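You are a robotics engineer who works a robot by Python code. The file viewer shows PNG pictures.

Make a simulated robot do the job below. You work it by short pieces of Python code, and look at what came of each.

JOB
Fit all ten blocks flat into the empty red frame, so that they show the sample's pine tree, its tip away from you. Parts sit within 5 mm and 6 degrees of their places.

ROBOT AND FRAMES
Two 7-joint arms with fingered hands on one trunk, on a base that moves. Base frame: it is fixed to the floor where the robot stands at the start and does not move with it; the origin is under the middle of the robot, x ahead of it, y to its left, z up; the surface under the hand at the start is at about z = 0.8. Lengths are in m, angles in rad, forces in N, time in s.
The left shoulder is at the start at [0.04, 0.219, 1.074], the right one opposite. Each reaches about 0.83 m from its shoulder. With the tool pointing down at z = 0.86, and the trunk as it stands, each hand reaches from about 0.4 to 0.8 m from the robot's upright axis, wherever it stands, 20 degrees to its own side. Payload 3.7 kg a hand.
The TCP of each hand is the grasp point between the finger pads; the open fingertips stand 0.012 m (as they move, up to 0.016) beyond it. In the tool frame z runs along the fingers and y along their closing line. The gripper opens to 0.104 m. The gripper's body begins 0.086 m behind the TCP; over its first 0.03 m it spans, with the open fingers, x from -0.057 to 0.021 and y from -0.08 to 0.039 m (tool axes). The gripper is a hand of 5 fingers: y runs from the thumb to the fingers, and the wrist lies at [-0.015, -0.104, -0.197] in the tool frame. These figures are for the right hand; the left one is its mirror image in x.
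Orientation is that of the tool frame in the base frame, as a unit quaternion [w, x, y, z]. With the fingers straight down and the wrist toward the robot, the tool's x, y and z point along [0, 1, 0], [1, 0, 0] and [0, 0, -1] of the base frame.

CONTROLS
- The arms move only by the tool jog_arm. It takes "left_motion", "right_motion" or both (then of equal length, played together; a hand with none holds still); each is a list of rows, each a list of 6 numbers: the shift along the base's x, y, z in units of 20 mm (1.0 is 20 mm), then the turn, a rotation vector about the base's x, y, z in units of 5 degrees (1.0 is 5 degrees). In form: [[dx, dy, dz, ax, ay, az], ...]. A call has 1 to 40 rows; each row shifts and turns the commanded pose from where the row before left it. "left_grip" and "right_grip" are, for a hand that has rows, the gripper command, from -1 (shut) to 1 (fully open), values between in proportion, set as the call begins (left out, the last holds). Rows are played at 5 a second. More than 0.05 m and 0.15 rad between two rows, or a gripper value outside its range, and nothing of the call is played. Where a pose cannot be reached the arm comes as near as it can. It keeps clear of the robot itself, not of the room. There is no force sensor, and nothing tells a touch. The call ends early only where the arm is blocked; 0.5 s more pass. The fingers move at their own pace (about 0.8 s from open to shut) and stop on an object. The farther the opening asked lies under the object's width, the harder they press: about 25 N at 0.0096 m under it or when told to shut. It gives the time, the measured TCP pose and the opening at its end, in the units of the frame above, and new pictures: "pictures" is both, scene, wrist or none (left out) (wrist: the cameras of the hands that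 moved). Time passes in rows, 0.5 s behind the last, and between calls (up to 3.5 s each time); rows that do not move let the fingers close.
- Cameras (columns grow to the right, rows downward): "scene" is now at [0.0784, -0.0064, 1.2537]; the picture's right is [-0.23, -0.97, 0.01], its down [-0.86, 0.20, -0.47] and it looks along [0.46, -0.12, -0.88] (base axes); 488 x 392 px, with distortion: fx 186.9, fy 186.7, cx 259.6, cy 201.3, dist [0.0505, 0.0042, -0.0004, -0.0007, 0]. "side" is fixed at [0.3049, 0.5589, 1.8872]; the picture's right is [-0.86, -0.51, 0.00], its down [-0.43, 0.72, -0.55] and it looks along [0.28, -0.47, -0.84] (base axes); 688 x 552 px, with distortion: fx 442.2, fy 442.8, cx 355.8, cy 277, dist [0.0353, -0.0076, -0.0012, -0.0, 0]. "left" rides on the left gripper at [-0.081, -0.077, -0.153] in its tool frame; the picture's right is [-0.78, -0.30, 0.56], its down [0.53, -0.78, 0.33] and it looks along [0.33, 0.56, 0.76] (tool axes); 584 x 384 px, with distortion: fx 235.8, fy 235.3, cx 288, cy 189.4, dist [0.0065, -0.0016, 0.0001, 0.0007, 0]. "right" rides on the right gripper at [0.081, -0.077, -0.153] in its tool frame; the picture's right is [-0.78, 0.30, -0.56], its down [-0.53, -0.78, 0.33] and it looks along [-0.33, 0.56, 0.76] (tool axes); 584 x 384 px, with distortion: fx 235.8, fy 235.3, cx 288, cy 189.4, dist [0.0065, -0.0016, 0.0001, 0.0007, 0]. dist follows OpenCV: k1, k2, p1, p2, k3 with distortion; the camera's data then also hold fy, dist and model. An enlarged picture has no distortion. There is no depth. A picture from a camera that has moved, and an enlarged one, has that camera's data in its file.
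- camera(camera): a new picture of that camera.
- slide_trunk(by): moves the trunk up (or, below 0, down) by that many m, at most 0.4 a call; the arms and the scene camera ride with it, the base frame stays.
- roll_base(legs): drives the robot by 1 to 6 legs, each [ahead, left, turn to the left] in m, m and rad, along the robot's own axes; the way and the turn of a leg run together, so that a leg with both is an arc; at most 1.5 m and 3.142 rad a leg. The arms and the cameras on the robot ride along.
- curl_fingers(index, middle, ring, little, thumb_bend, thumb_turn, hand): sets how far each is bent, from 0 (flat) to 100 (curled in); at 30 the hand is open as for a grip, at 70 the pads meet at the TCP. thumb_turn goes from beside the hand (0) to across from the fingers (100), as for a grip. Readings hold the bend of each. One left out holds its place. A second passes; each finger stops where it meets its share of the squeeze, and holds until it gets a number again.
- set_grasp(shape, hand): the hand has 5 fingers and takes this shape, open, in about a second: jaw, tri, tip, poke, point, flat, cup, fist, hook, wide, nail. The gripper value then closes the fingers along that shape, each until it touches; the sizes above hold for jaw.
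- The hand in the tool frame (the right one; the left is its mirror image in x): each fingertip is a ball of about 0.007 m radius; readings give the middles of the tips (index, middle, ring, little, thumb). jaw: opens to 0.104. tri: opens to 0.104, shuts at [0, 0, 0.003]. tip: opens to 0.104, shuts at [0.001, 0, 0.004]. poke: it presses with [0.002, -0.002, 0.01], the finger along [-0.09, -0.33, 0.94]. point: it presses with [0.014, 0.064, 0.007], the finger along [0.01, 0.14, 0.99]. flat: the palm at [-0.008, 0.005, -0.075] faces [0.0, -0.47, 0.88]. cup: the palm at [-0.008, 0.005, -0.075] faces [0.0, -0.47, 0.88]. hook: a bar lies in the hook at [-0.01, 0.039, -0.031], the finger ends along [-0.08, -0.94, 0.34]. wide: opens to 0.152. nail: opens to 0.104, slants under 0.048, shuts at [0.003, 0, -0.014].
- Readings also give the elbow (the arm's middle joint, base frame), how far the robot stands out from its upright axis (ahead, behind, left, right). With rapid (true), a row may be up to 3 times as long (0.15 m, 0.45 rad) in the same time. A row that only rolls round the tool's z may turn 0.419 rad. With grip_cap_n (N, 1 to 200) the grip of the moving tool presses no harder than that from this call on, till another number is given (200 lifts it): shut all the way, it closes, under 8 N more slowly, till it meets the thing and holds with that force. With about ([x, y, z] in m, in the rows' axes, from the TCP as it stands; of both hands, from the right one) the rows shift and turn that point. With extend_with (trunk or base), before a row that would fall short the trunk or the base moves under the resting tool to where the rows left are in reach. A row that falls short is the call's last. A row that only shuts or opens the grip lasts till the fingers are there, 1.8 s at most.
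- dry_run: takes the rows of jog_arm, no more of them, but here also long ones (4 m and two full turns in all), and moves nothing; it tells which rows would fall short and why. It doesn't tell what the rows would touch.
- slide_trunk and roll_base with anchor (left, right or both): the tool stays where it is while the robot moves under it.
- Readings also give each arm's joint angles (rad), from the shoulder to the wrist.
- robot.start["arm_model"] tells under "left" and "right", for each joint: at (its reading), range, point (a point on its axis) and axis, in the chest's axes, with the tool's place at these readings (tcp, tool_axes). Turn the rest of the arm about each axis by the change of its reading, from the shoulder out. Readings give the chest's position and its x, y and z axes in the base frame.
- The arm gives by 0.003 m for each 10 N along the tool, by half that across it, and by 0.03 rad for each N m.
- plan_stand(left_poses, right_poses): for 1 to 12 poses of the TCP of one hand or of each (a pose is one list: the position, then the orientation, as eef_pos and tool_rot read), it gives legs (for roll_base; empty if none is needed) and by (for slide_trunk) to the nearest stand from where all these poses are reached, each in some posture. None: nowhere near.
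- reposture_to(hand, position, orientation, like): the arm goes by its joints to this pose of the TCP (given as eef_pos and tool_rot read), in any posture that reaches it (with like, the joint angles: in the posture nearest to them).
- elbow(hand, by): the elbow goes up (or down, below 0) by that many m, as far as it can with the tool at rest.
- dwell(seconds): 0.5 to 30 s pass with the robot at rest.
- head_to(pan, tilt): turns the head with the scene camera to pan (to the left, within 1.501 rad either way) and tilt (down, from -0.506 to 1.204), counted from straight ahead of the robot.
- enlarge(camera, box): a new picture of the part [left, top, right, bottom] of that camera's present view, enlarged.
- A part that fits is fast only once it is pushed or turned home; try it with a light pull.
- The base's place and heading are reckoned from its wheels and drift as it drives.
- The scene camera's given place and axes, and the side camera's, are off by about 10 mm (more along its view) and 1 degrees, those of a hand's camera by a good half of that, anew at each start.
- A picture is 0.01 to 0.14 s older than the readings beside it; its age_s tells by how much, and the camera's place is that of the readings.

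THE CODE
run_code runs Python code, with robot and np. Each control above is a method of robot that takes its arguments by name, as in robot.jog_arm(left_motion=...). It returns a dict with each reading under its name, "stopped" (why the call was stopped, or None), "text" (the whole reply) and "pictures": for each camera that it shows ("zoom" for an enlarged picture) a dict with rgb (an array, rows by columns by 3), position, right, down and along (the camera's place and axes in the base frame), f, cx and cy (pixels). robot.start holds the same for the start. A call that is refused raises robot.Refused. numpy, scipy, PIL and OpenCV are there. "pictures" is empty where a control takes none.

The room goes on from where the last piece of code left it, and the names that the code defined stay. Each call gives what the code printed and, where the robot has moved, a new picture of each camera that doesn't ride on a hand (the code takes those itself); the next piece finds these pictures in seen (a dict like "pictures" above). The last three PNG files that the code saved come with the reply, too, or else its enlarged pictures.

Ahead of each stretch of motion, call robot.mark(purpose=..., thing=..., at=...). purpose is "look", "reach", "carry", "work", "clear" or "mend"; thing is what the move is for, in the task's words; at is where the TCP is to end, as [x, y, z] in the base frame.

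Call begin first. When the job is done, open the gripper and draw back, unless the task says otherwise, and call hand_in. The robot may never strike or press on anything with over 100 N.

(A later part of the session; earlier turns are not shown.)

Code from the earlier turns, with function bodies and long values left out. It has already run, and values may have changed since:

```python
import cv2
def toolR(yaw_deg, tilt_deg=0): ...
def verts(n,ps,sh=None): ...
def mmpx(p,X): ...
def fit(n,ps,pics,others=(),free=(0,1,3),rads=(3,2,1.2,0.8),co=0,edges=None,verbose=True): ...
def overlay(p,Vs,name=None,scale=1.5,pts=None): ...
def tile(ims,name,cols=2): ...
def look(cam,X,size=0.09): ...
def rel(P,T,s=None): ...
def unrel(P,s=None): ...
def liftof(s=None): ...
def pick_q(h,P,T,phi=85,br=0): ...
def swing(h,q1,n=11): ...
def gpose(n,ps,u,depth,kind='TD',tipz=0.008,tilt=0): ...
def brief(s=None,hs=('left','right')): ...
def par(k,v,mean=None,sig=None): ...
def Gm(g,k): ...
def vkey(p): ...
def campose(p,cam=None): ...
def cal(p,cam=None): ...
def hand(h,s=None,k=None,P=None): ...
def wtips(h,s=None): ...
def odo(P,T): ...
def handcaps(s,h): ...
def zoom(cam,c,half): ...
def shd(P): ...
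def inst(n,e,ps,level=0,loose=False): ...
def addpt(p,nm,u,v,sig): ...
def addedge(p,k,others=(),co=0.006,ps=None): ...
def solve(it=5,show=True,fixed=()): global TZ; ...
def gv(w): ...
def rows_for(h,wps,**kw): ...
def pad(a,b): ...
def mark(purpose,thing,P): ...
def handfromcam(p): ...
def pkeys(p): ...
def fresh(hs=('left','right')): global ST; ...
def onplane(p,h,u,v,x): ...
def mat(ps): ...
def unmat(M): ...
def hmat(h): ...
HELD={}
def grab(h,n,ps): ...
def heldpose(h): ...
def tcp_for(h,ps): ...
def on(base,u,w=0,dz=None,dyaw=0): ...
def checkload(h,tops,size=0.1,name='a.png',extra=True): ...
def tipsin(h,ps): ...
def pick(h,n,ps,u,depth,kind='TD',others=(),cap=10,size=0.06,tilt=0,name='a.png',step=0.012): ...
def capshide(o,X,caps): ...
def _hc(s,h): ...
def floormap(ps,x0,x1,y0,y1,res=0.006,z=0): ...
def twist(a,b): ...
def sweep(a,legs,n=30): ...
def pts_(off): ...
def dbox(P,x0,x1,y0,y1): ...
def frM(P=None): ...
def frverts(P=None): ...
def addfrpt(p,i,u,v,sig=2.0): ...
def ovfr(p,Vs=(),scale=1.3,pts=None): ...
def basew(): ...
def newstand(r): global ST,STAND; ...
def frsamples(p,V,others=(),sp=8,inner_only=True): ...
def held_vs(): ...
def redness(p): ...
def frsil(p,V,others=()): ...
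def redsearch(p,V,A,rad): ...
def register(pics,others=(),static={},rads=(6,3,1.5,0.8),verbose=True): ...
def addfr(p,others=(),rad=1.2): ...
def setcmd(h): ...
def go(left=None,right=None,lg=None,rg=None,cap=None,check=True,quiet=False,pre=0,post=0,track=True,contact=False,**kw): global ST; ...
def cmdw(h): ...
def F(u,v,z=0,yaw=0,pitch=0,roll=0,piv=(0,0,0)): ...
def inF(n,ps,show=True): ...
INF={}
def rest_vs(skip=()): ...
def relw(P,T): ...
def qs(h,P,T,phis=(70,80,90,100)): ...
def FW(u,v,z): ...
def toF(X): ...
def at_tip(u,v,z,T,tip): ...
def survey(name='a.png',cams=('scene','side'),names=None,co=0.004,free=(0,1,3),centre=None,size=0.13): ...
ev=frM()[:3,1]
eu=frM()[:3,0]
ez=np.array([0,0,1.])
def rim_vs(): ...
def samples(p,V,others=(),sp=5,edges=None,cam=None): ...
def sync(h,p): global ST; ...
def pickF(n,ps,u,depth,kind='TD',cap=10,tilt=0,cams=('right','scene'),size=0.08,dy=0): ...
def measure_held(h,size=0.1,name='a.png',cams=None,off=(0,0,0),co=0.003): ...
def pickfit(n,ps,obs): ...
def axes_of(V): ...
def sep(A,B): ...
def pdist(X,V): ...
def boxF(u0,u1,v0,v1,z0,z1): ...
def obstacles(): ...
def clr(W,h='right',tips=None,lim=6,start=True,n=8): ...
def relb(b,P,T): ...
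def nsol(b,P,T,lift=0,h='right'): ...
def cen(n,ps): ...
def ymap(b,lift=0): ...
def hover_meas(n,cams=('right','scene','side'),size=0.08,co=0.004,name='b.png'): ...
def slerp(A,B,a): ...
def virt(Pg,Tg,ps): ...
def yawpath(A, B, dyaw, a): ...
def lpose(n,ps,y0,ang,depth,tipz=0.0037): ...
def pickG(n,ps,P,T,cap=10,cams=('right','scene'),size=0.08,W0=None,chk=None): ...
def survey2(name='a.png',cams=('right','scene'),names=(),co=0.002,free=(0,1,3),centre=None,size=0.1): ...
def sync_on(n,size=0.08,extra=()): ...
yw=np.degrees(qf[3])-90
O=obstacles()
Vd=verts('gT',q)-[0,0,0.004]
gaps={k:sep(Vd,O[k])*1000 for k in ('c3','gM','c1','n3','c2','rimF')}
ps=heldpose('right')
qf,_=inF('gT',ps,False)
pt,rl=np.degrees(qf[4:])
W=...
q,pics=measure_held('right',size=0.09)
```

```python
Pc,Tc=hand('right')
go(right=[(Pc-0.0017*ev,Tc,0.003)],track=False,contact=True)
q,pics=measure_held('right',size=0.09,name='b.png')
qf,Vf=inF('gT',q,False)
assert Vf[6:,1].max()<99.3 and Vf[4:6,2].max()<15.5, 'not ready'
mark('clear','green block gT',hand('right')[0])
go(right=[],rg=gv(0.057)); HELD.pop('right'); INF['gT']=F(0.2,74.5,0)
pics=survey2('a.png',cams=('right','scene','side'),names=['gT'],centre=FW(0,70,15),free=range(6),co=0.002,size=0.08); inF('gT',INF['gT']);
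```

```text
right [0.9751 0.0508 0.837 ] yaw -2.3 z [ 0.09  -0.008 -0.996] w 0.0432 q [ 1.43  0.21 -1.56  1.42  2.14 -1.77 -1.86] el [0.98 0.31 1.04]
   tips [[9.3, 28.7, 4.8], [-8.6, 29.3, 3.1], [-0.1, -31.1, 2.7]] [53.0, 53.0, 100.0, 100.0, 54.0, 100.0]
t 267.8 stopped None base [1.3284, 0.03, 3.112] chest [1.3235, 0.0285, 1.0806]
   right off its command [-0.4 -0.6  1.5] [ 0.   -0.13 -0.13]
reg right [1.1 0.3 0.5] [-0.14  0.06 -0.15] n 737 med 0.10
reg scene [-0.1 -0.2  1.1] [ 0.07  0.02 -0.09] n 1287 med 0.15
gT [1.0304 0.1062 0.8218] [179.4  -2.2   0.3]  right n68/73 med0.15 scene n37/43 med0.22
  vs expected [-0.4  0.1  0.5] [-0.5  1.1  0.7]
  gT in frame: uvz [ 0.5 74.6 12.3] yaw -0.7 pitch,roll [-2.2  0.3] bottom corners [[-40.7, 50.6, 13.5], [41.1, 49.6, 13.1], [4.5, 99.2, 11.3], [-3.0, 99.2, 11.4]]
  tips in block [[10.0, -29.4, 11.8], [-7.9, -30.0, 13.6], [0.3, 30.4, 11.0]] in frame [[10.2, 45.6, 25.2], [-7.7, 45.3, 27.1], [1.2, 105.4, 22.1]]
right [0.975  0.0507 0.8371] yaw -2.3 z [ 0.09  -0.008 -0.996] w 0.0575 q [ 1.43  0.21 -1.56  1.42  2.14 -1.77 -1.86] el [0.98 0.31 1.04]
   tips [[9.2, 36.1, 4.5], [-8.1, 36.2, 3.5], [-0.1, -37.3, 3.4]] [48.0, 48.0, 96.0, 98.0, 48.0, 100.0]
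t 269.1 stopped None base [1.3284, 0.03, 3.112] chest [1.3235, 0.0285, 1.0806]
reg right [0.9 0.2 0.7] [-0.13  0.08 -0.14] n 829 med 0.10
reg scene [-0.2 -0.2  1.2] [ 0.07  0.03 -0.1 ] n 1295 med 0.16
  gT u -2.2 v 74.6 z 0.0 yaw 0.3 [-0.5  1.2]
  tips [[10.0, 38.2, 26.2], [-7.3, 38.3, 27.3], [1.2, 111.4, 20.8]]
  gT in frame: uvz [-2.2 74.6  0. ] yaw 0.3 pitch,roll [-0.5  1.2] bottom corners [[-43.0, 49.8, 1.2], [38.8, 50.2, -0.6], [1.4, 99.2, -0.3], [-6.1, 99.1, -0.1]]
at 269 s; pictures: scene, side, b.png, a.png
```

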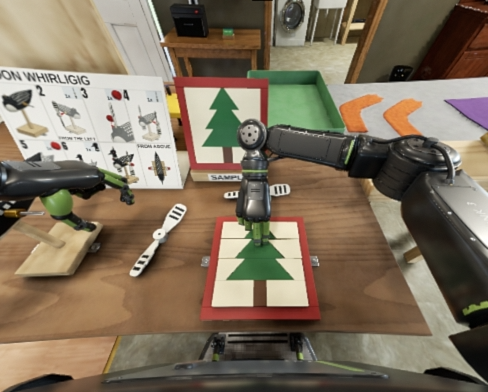

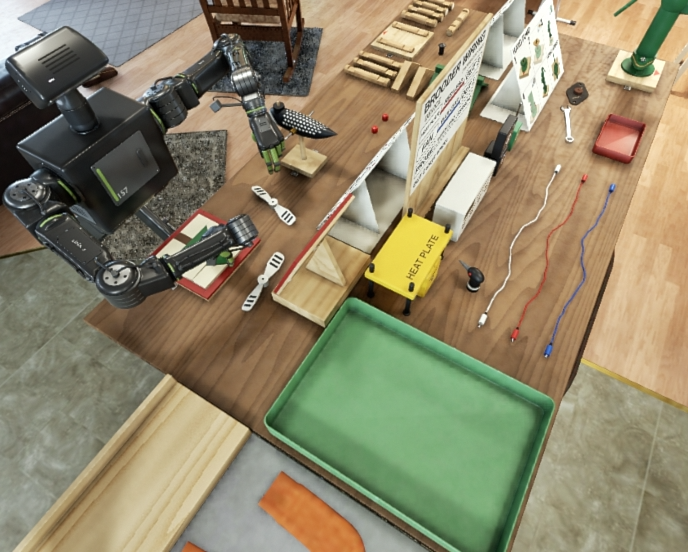

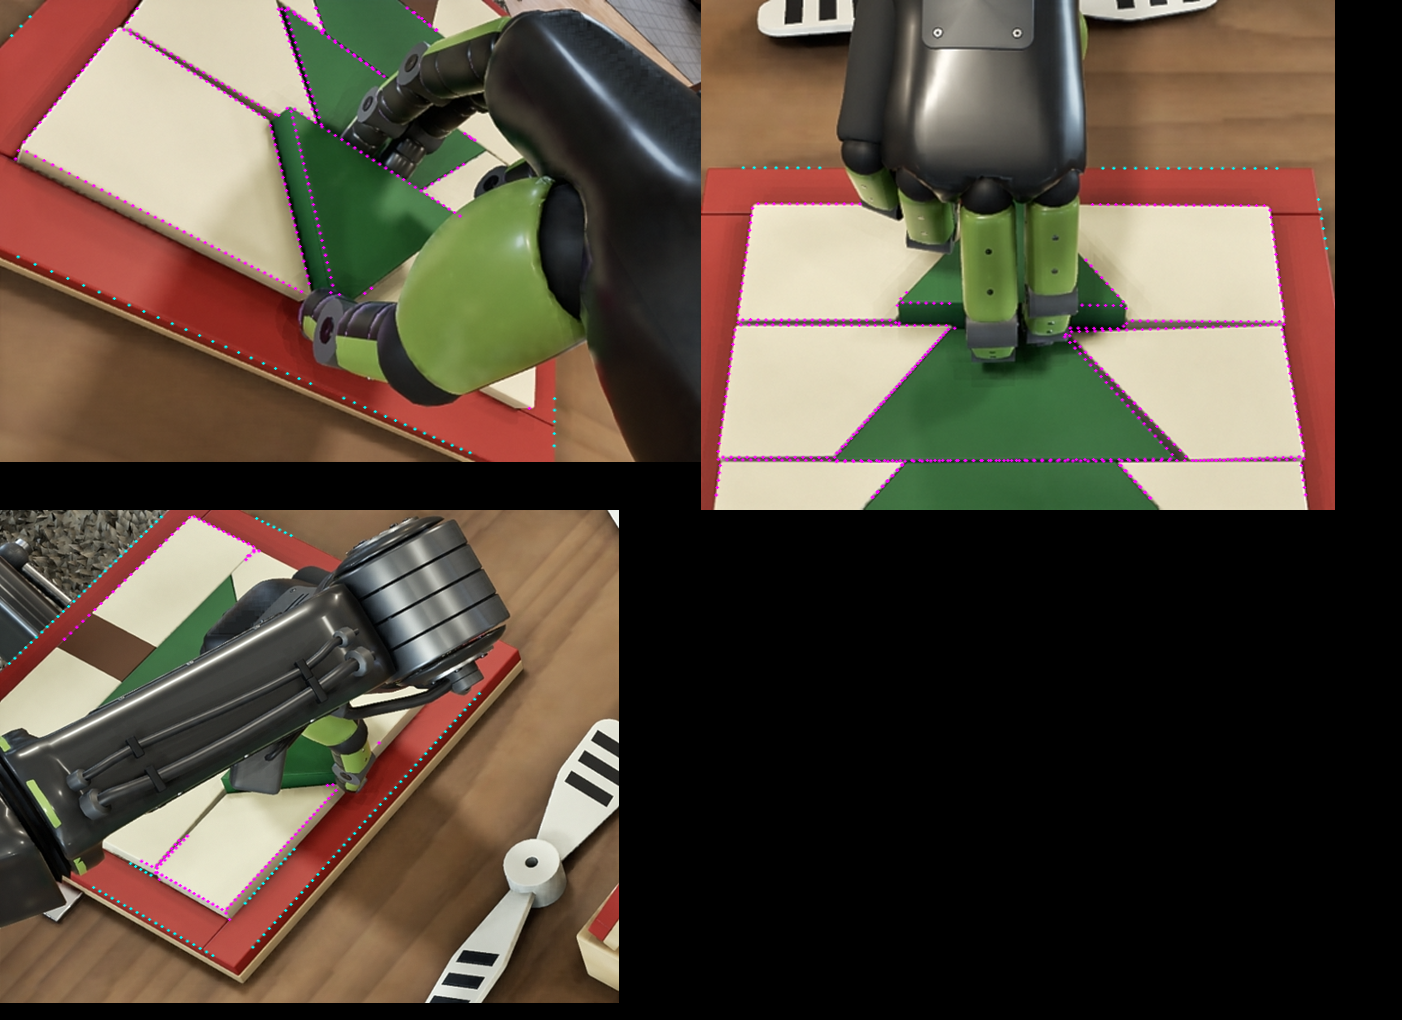

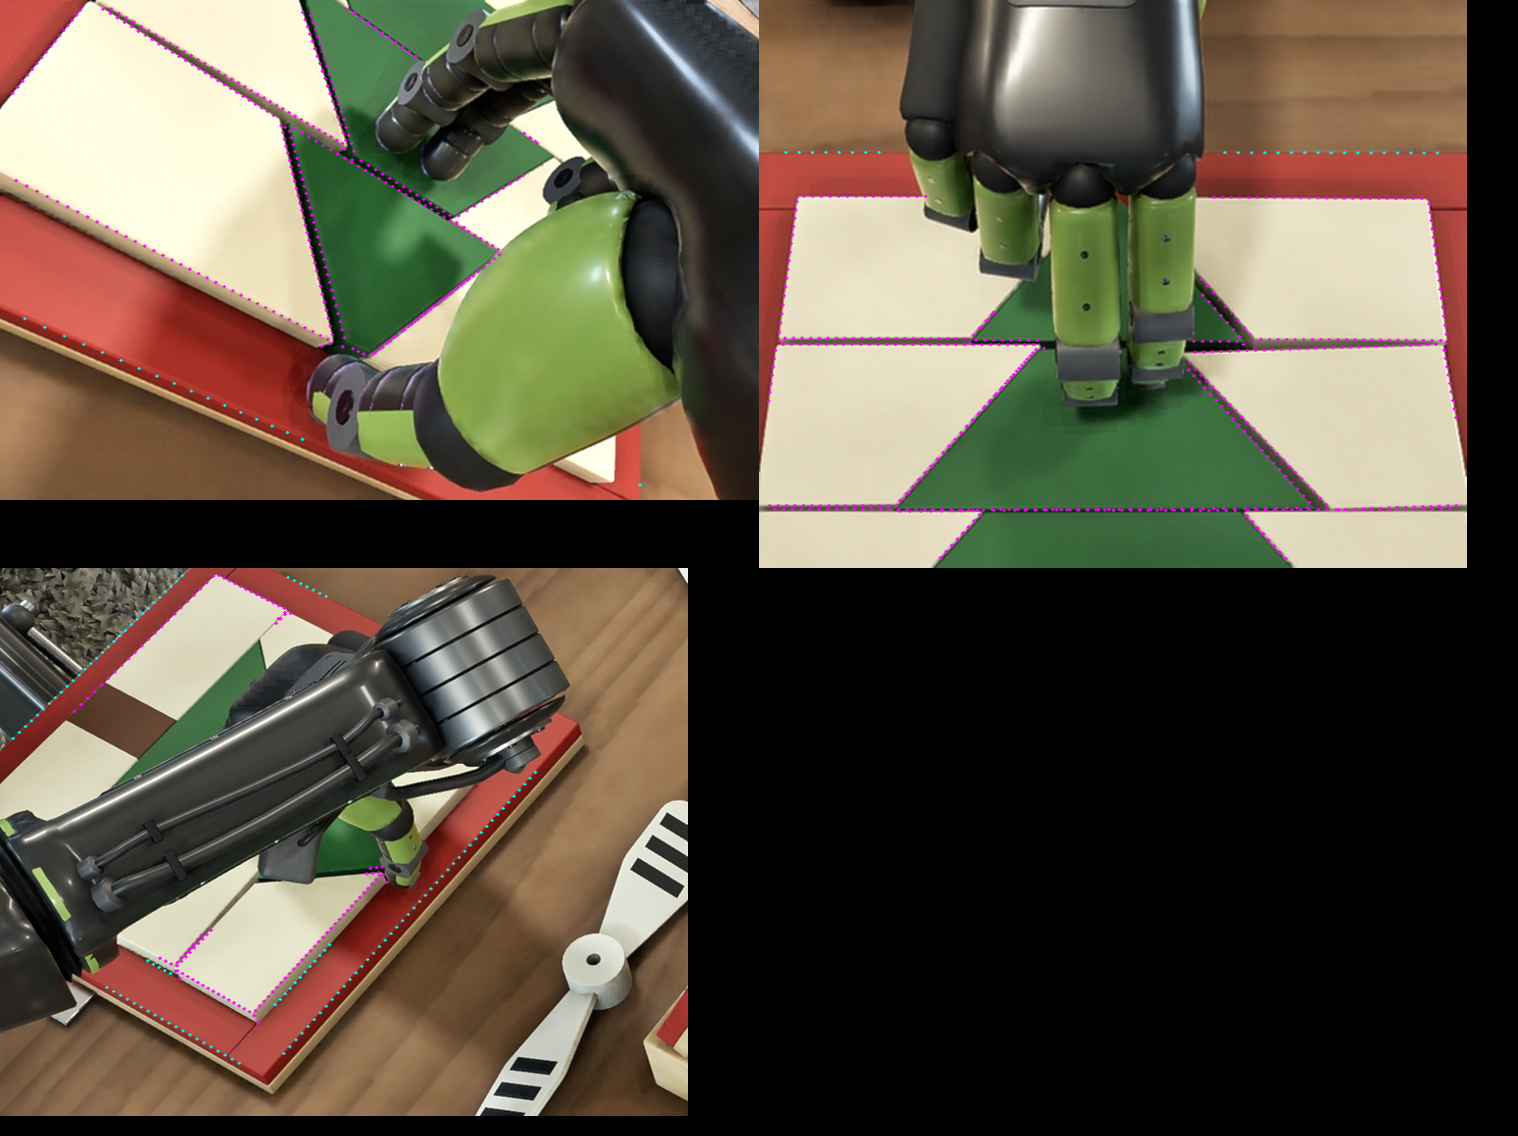

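```python
Pc,Tc=hand('right'); Te=toolR(180+130); Pe=np.array([1.03,0.33,0.95])
W=[(Pc+0.016*ez,Tc,0.016),(Pc+0.05*ez+0.02*eu,yawpath(Tc,Te,-50,0.1),0.035),(Pe,Te,0.04)]
clr(W); mark('clear','the finished pine tree',Pe)
go(right=W,rg=1.0,track=False)
INF['gT']=F(-1.8,74.6,0)
pics=survey2('a.png',cams=('scene','side'),names=list(INF),co=0.001,size=0.125)
NOM={'bar':(0,-75),'n1':(-99.6,-25),'gB':(0,-25),'n2':(99.6,-25),'c3':(-99.6,25),'gM':(0,25),'c1':(99.6,25),'n3':(-99.6,75),'gT':(0,75),'c2':(99.6,75)}
for n in NOM:
    V=verts(n,INF[n]); V0=verts(n,F(*NOM[n])); q6=fit(n,INF[n],pics,rest_vs([n]),free=range(6),rads=(1.0,0.7),verbose=False); qq,Vf=inF(n,q6,False)
    print('%3s centre off %.1f mm, worst corner %.1f mm | free fit: bottom z %.1f..%.1f'%(n,np.linalg.norm(V.mean(0)-V0.mean(0))*1000,np.linalg.norm(V-V0,axis=1).max()*1000,Vf[4:,2].min(),Vf[4:,2].max()))
pf=look('scene',[0.95,0.07,0.88],0.26); psd=look('side',frM()[:3,3],0.115)
tile([cv2.resize(np.ascontiguousarray(x['rgb']).astype(np.uint8),None,fx=s,fy=s,interpolation=cv2.INTER_CUBIC) for x,s in ((pf,1.8),(psd,1.3))],'b.png')
```

```text
leg 1 idx/gM 4.1 mid/gM 5.3
 leg 2 
 leg 3 
right [0.9817 0.2729 0.9485] yaw -51.8 z [ 0.008  0.002 -1.   ] w 0.1037 q [ 1.63  1.07 -1.41  1.82  2.31 -1.69 -1.39] el [1.13 0.52 1.09]
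   tips [[9.0, 59.2, 3.6], [-8.5, 59.0, 4.1], [-0.2, -59.5, 2.1]] [30.0, 30.0, 95.0, 96.0, 30.0, 97.0]
t 272.0 stopped None base [1.3284, 0.03, 3.112] chest [1.3252, 0.0303, 1.0725]
   right off its command [-0.4 -1.   0.8] [ 0.01 -0.33 -0.01]
reg scene [-0.1  0.   0.5] [ 0.07  0.04 -0.06] n 360 med 0.03
  bar u -0.4 v -75.8 z 0.0 yaw -0.1 
  gB u 0.7 v -26.7 z 0.0 yaw -0.0 
  n3 u -99.7 v 75.6 z 0.0 yaw -0.0 
  n2 u 98.8 v -26.1 z 0.0 yaw 0.1 
  n1 u -99.3 v -26.1 z 0.0 yaw -0.0 
  gM u -2.8 v 23.5 z 0.0 yaw 0.2 
  c1 u 99.3 v 24.4 z 0.0 yaw 2.0 
  c3 u -100.1 v 24.5 z 0.0 yaw -0.2 
  c2 u 100.0 v 74.8 z 0.0 yaw -0.4 
  gT u -1.7 v 74.5 z 0.0 yaw -0.2 
  tips [[185.3, 30.5, 135.6], [174.2, 44.0, 134.9], [270.2, 114.0, 136.7]]
bar centre off 0.9 mm, worst corner 1.0 mm | free fit: bottom z -0.7..-0.2
 n1 centre off 1.2 mm, worst corner 1.2 mm | free fit: bottom z -0.9..-0.2
 gB centre off 1.9 mm, worst corner 1.9 mm | free fit: bottom z -0.7..0.7
 n2 centre off 1.4 mm, worst corner 1.4 mm | free fit: bottom z -0.7..-0.1
 c3 centre off 0.8 mm, worst corner 0.9 mm | free fit: bottom z -0.2..-0.0
 gM centre off 3.2 mm, worst corner 3.3 mm | free fit: bottom z -0.9..1.0
 c1 centre off 1.7 mm, worst corner 3.5 mm | free fit: bottom z -0.4..0.1
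 n3 centre off 0.6 mm, worst corner 0.6 mm | free fit: bottom z -0.2..0.1
 gT centre off 1.7 mm, worst corner 1.9 mm | free fit: bottom z -0.5..1.5
 c2 centre off 0.5 mm, worst corner 0.7 mm | free fit: bottom z -0.1..0.1
at 272 s; pictures: scene, side, a.png, b.png
```

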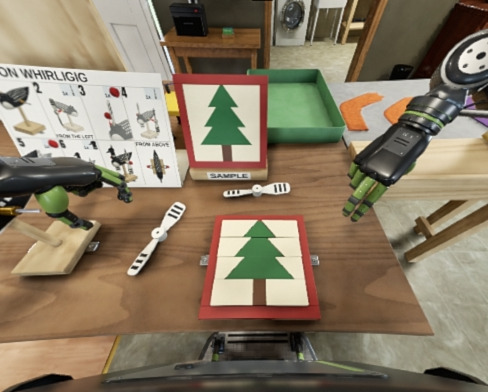

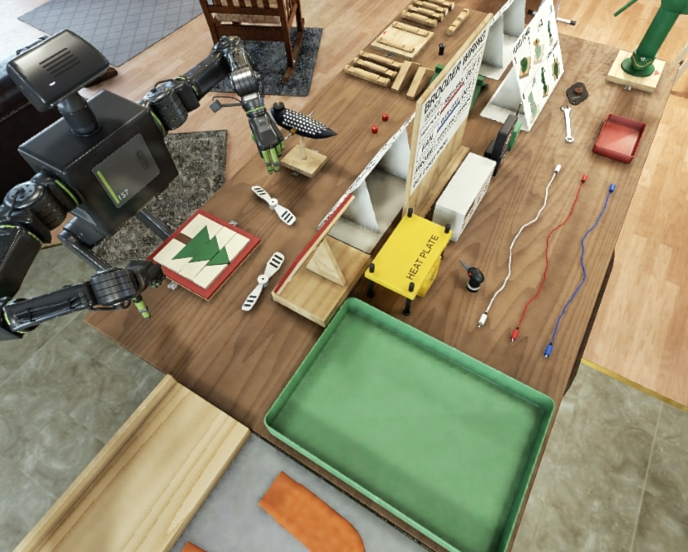

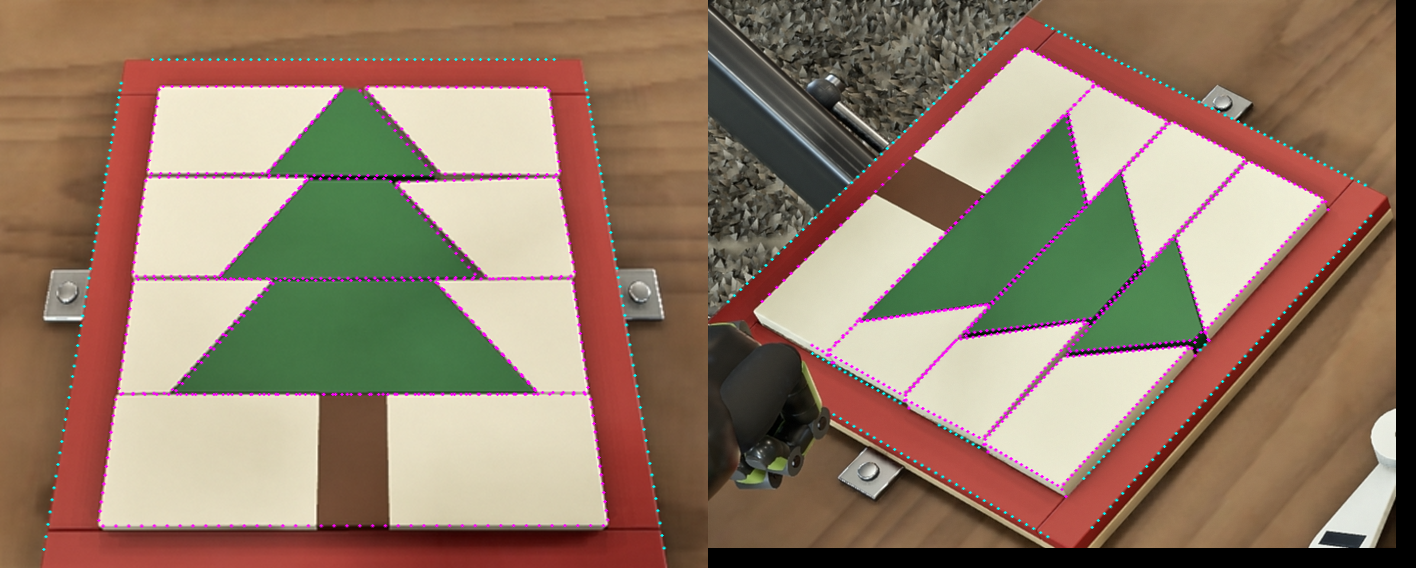

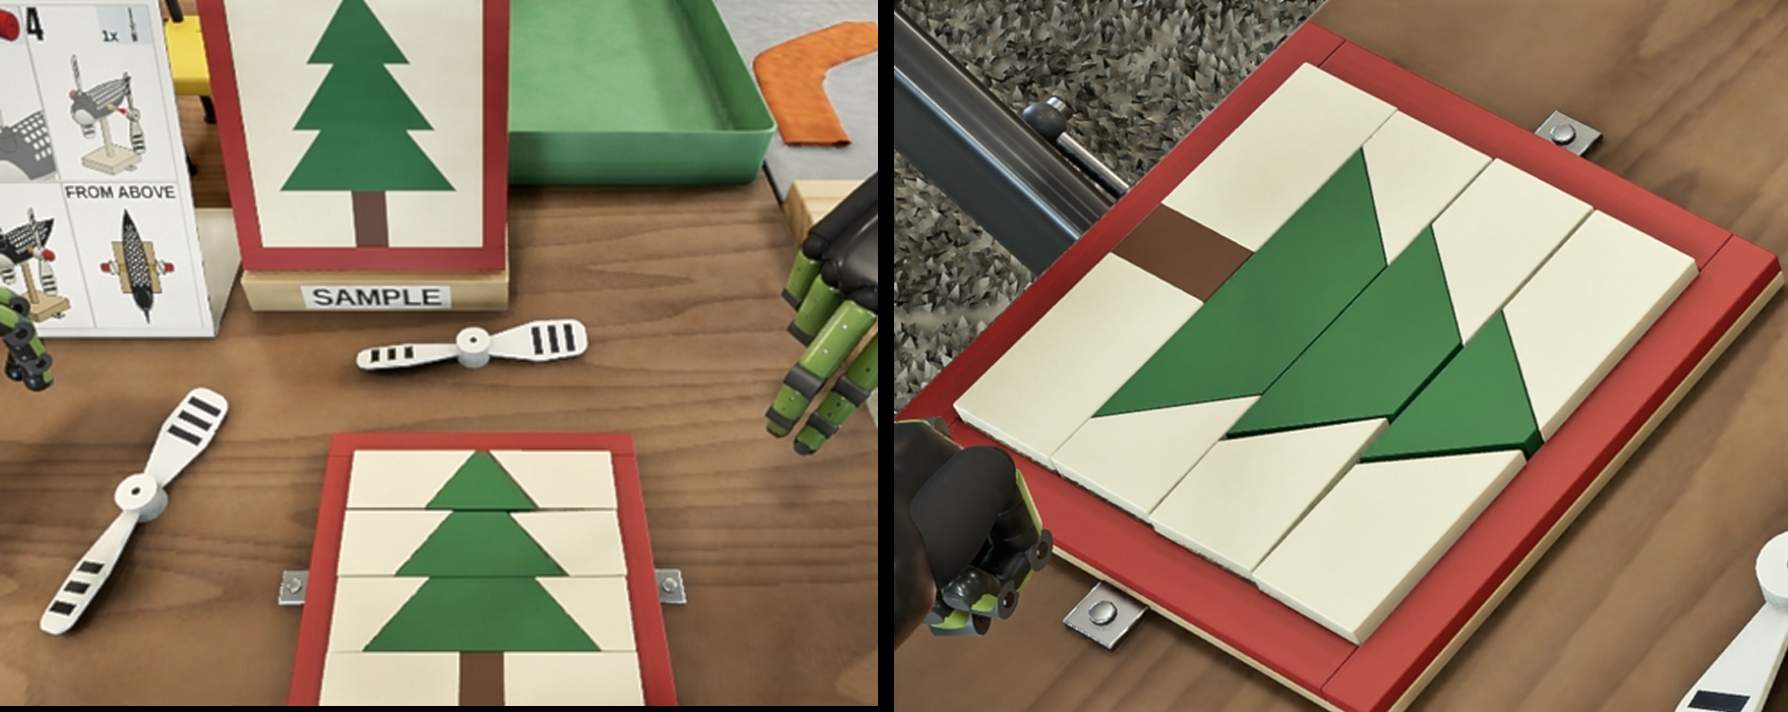

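```python
a=np.ascontiguousarray(robot.start['pictures']['side']['rgb']).astype(np.uint8); b=np.ascontiguousarray(robot.camera(camera='side')['pictures']['side']['rgb']).astype(np.uint8)
d=np.abs(cv2.GaussianBlur(a,(3,3),0).astype(int)-cv2.GaussianBlur(b,(3,3),0).astype(int)).max(2); d=np.clip(d*3,0,255).astype(np.uint8)
tile([a,b,np.dstack([d]*3)],'a.png'); brief()
```

```text
left [ 0.9898 -0.2495  0.951 ] yaw 148.4 z [-0.001  0.003 -1.   ] w 0.0579 q [ 1.88  1.67 -1.52  2.42  1.66 -1.19  0.26] el [ 1.28 -0.5   1.07]
   tips [[-8.4, 35.9, 3.2], [9.4, 35.3, 3.6], [0.5, -37.2, 2.8]] [48.0, 48.0, 95.0, 96.0, 47.0, 100.0]
right [0.9817 0.2729 0.9485] yaw -51.8 z [ 0.008  0.002 -1.   ] w 0.1037 q [ 1.63  1.07 -1.41  1.82  2.31 -1.69 -1.39] el [1.13 0.52 1.09]
   tips [[9.0, 59.2, 3.6], [-8.5, 59.0, 4.1], [-0.2, -59.5, 2.1]] [30.0, 30.0, 95.0, 96.0, 30.0, 97.0]
t 272.0 stopped None base [1.3284, 0.03, 3.112] chest [1.3252, 0.0303, 1.0725]
at 272 s; pictures: a.png
```

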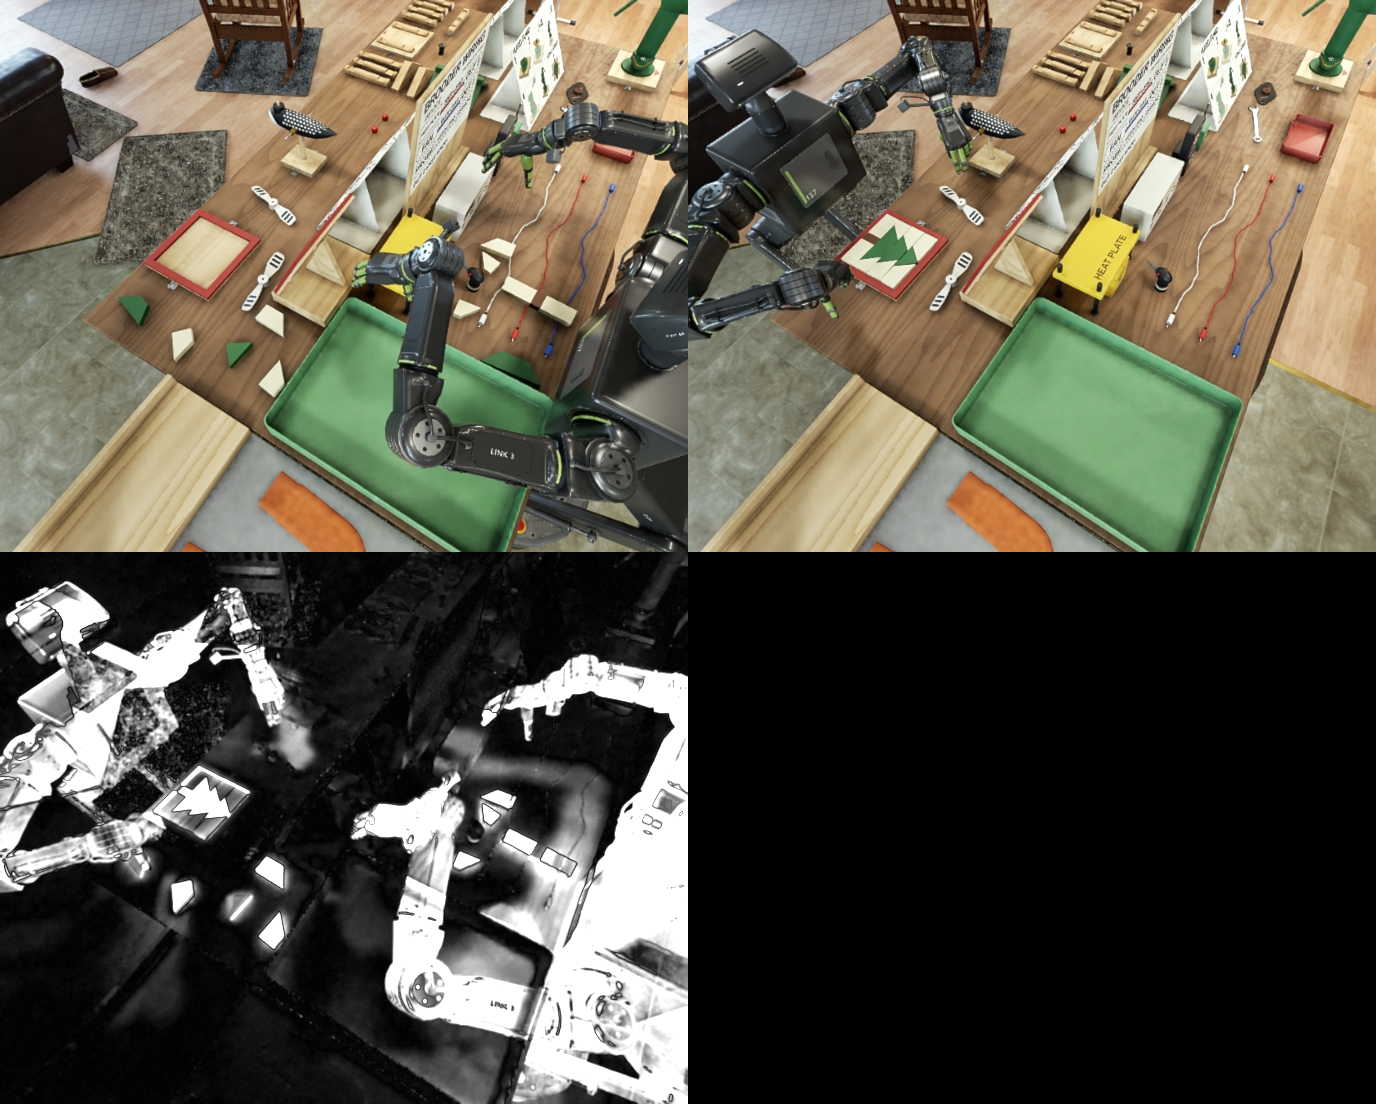

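Request:
hand_in()

```text
Handed in.
```

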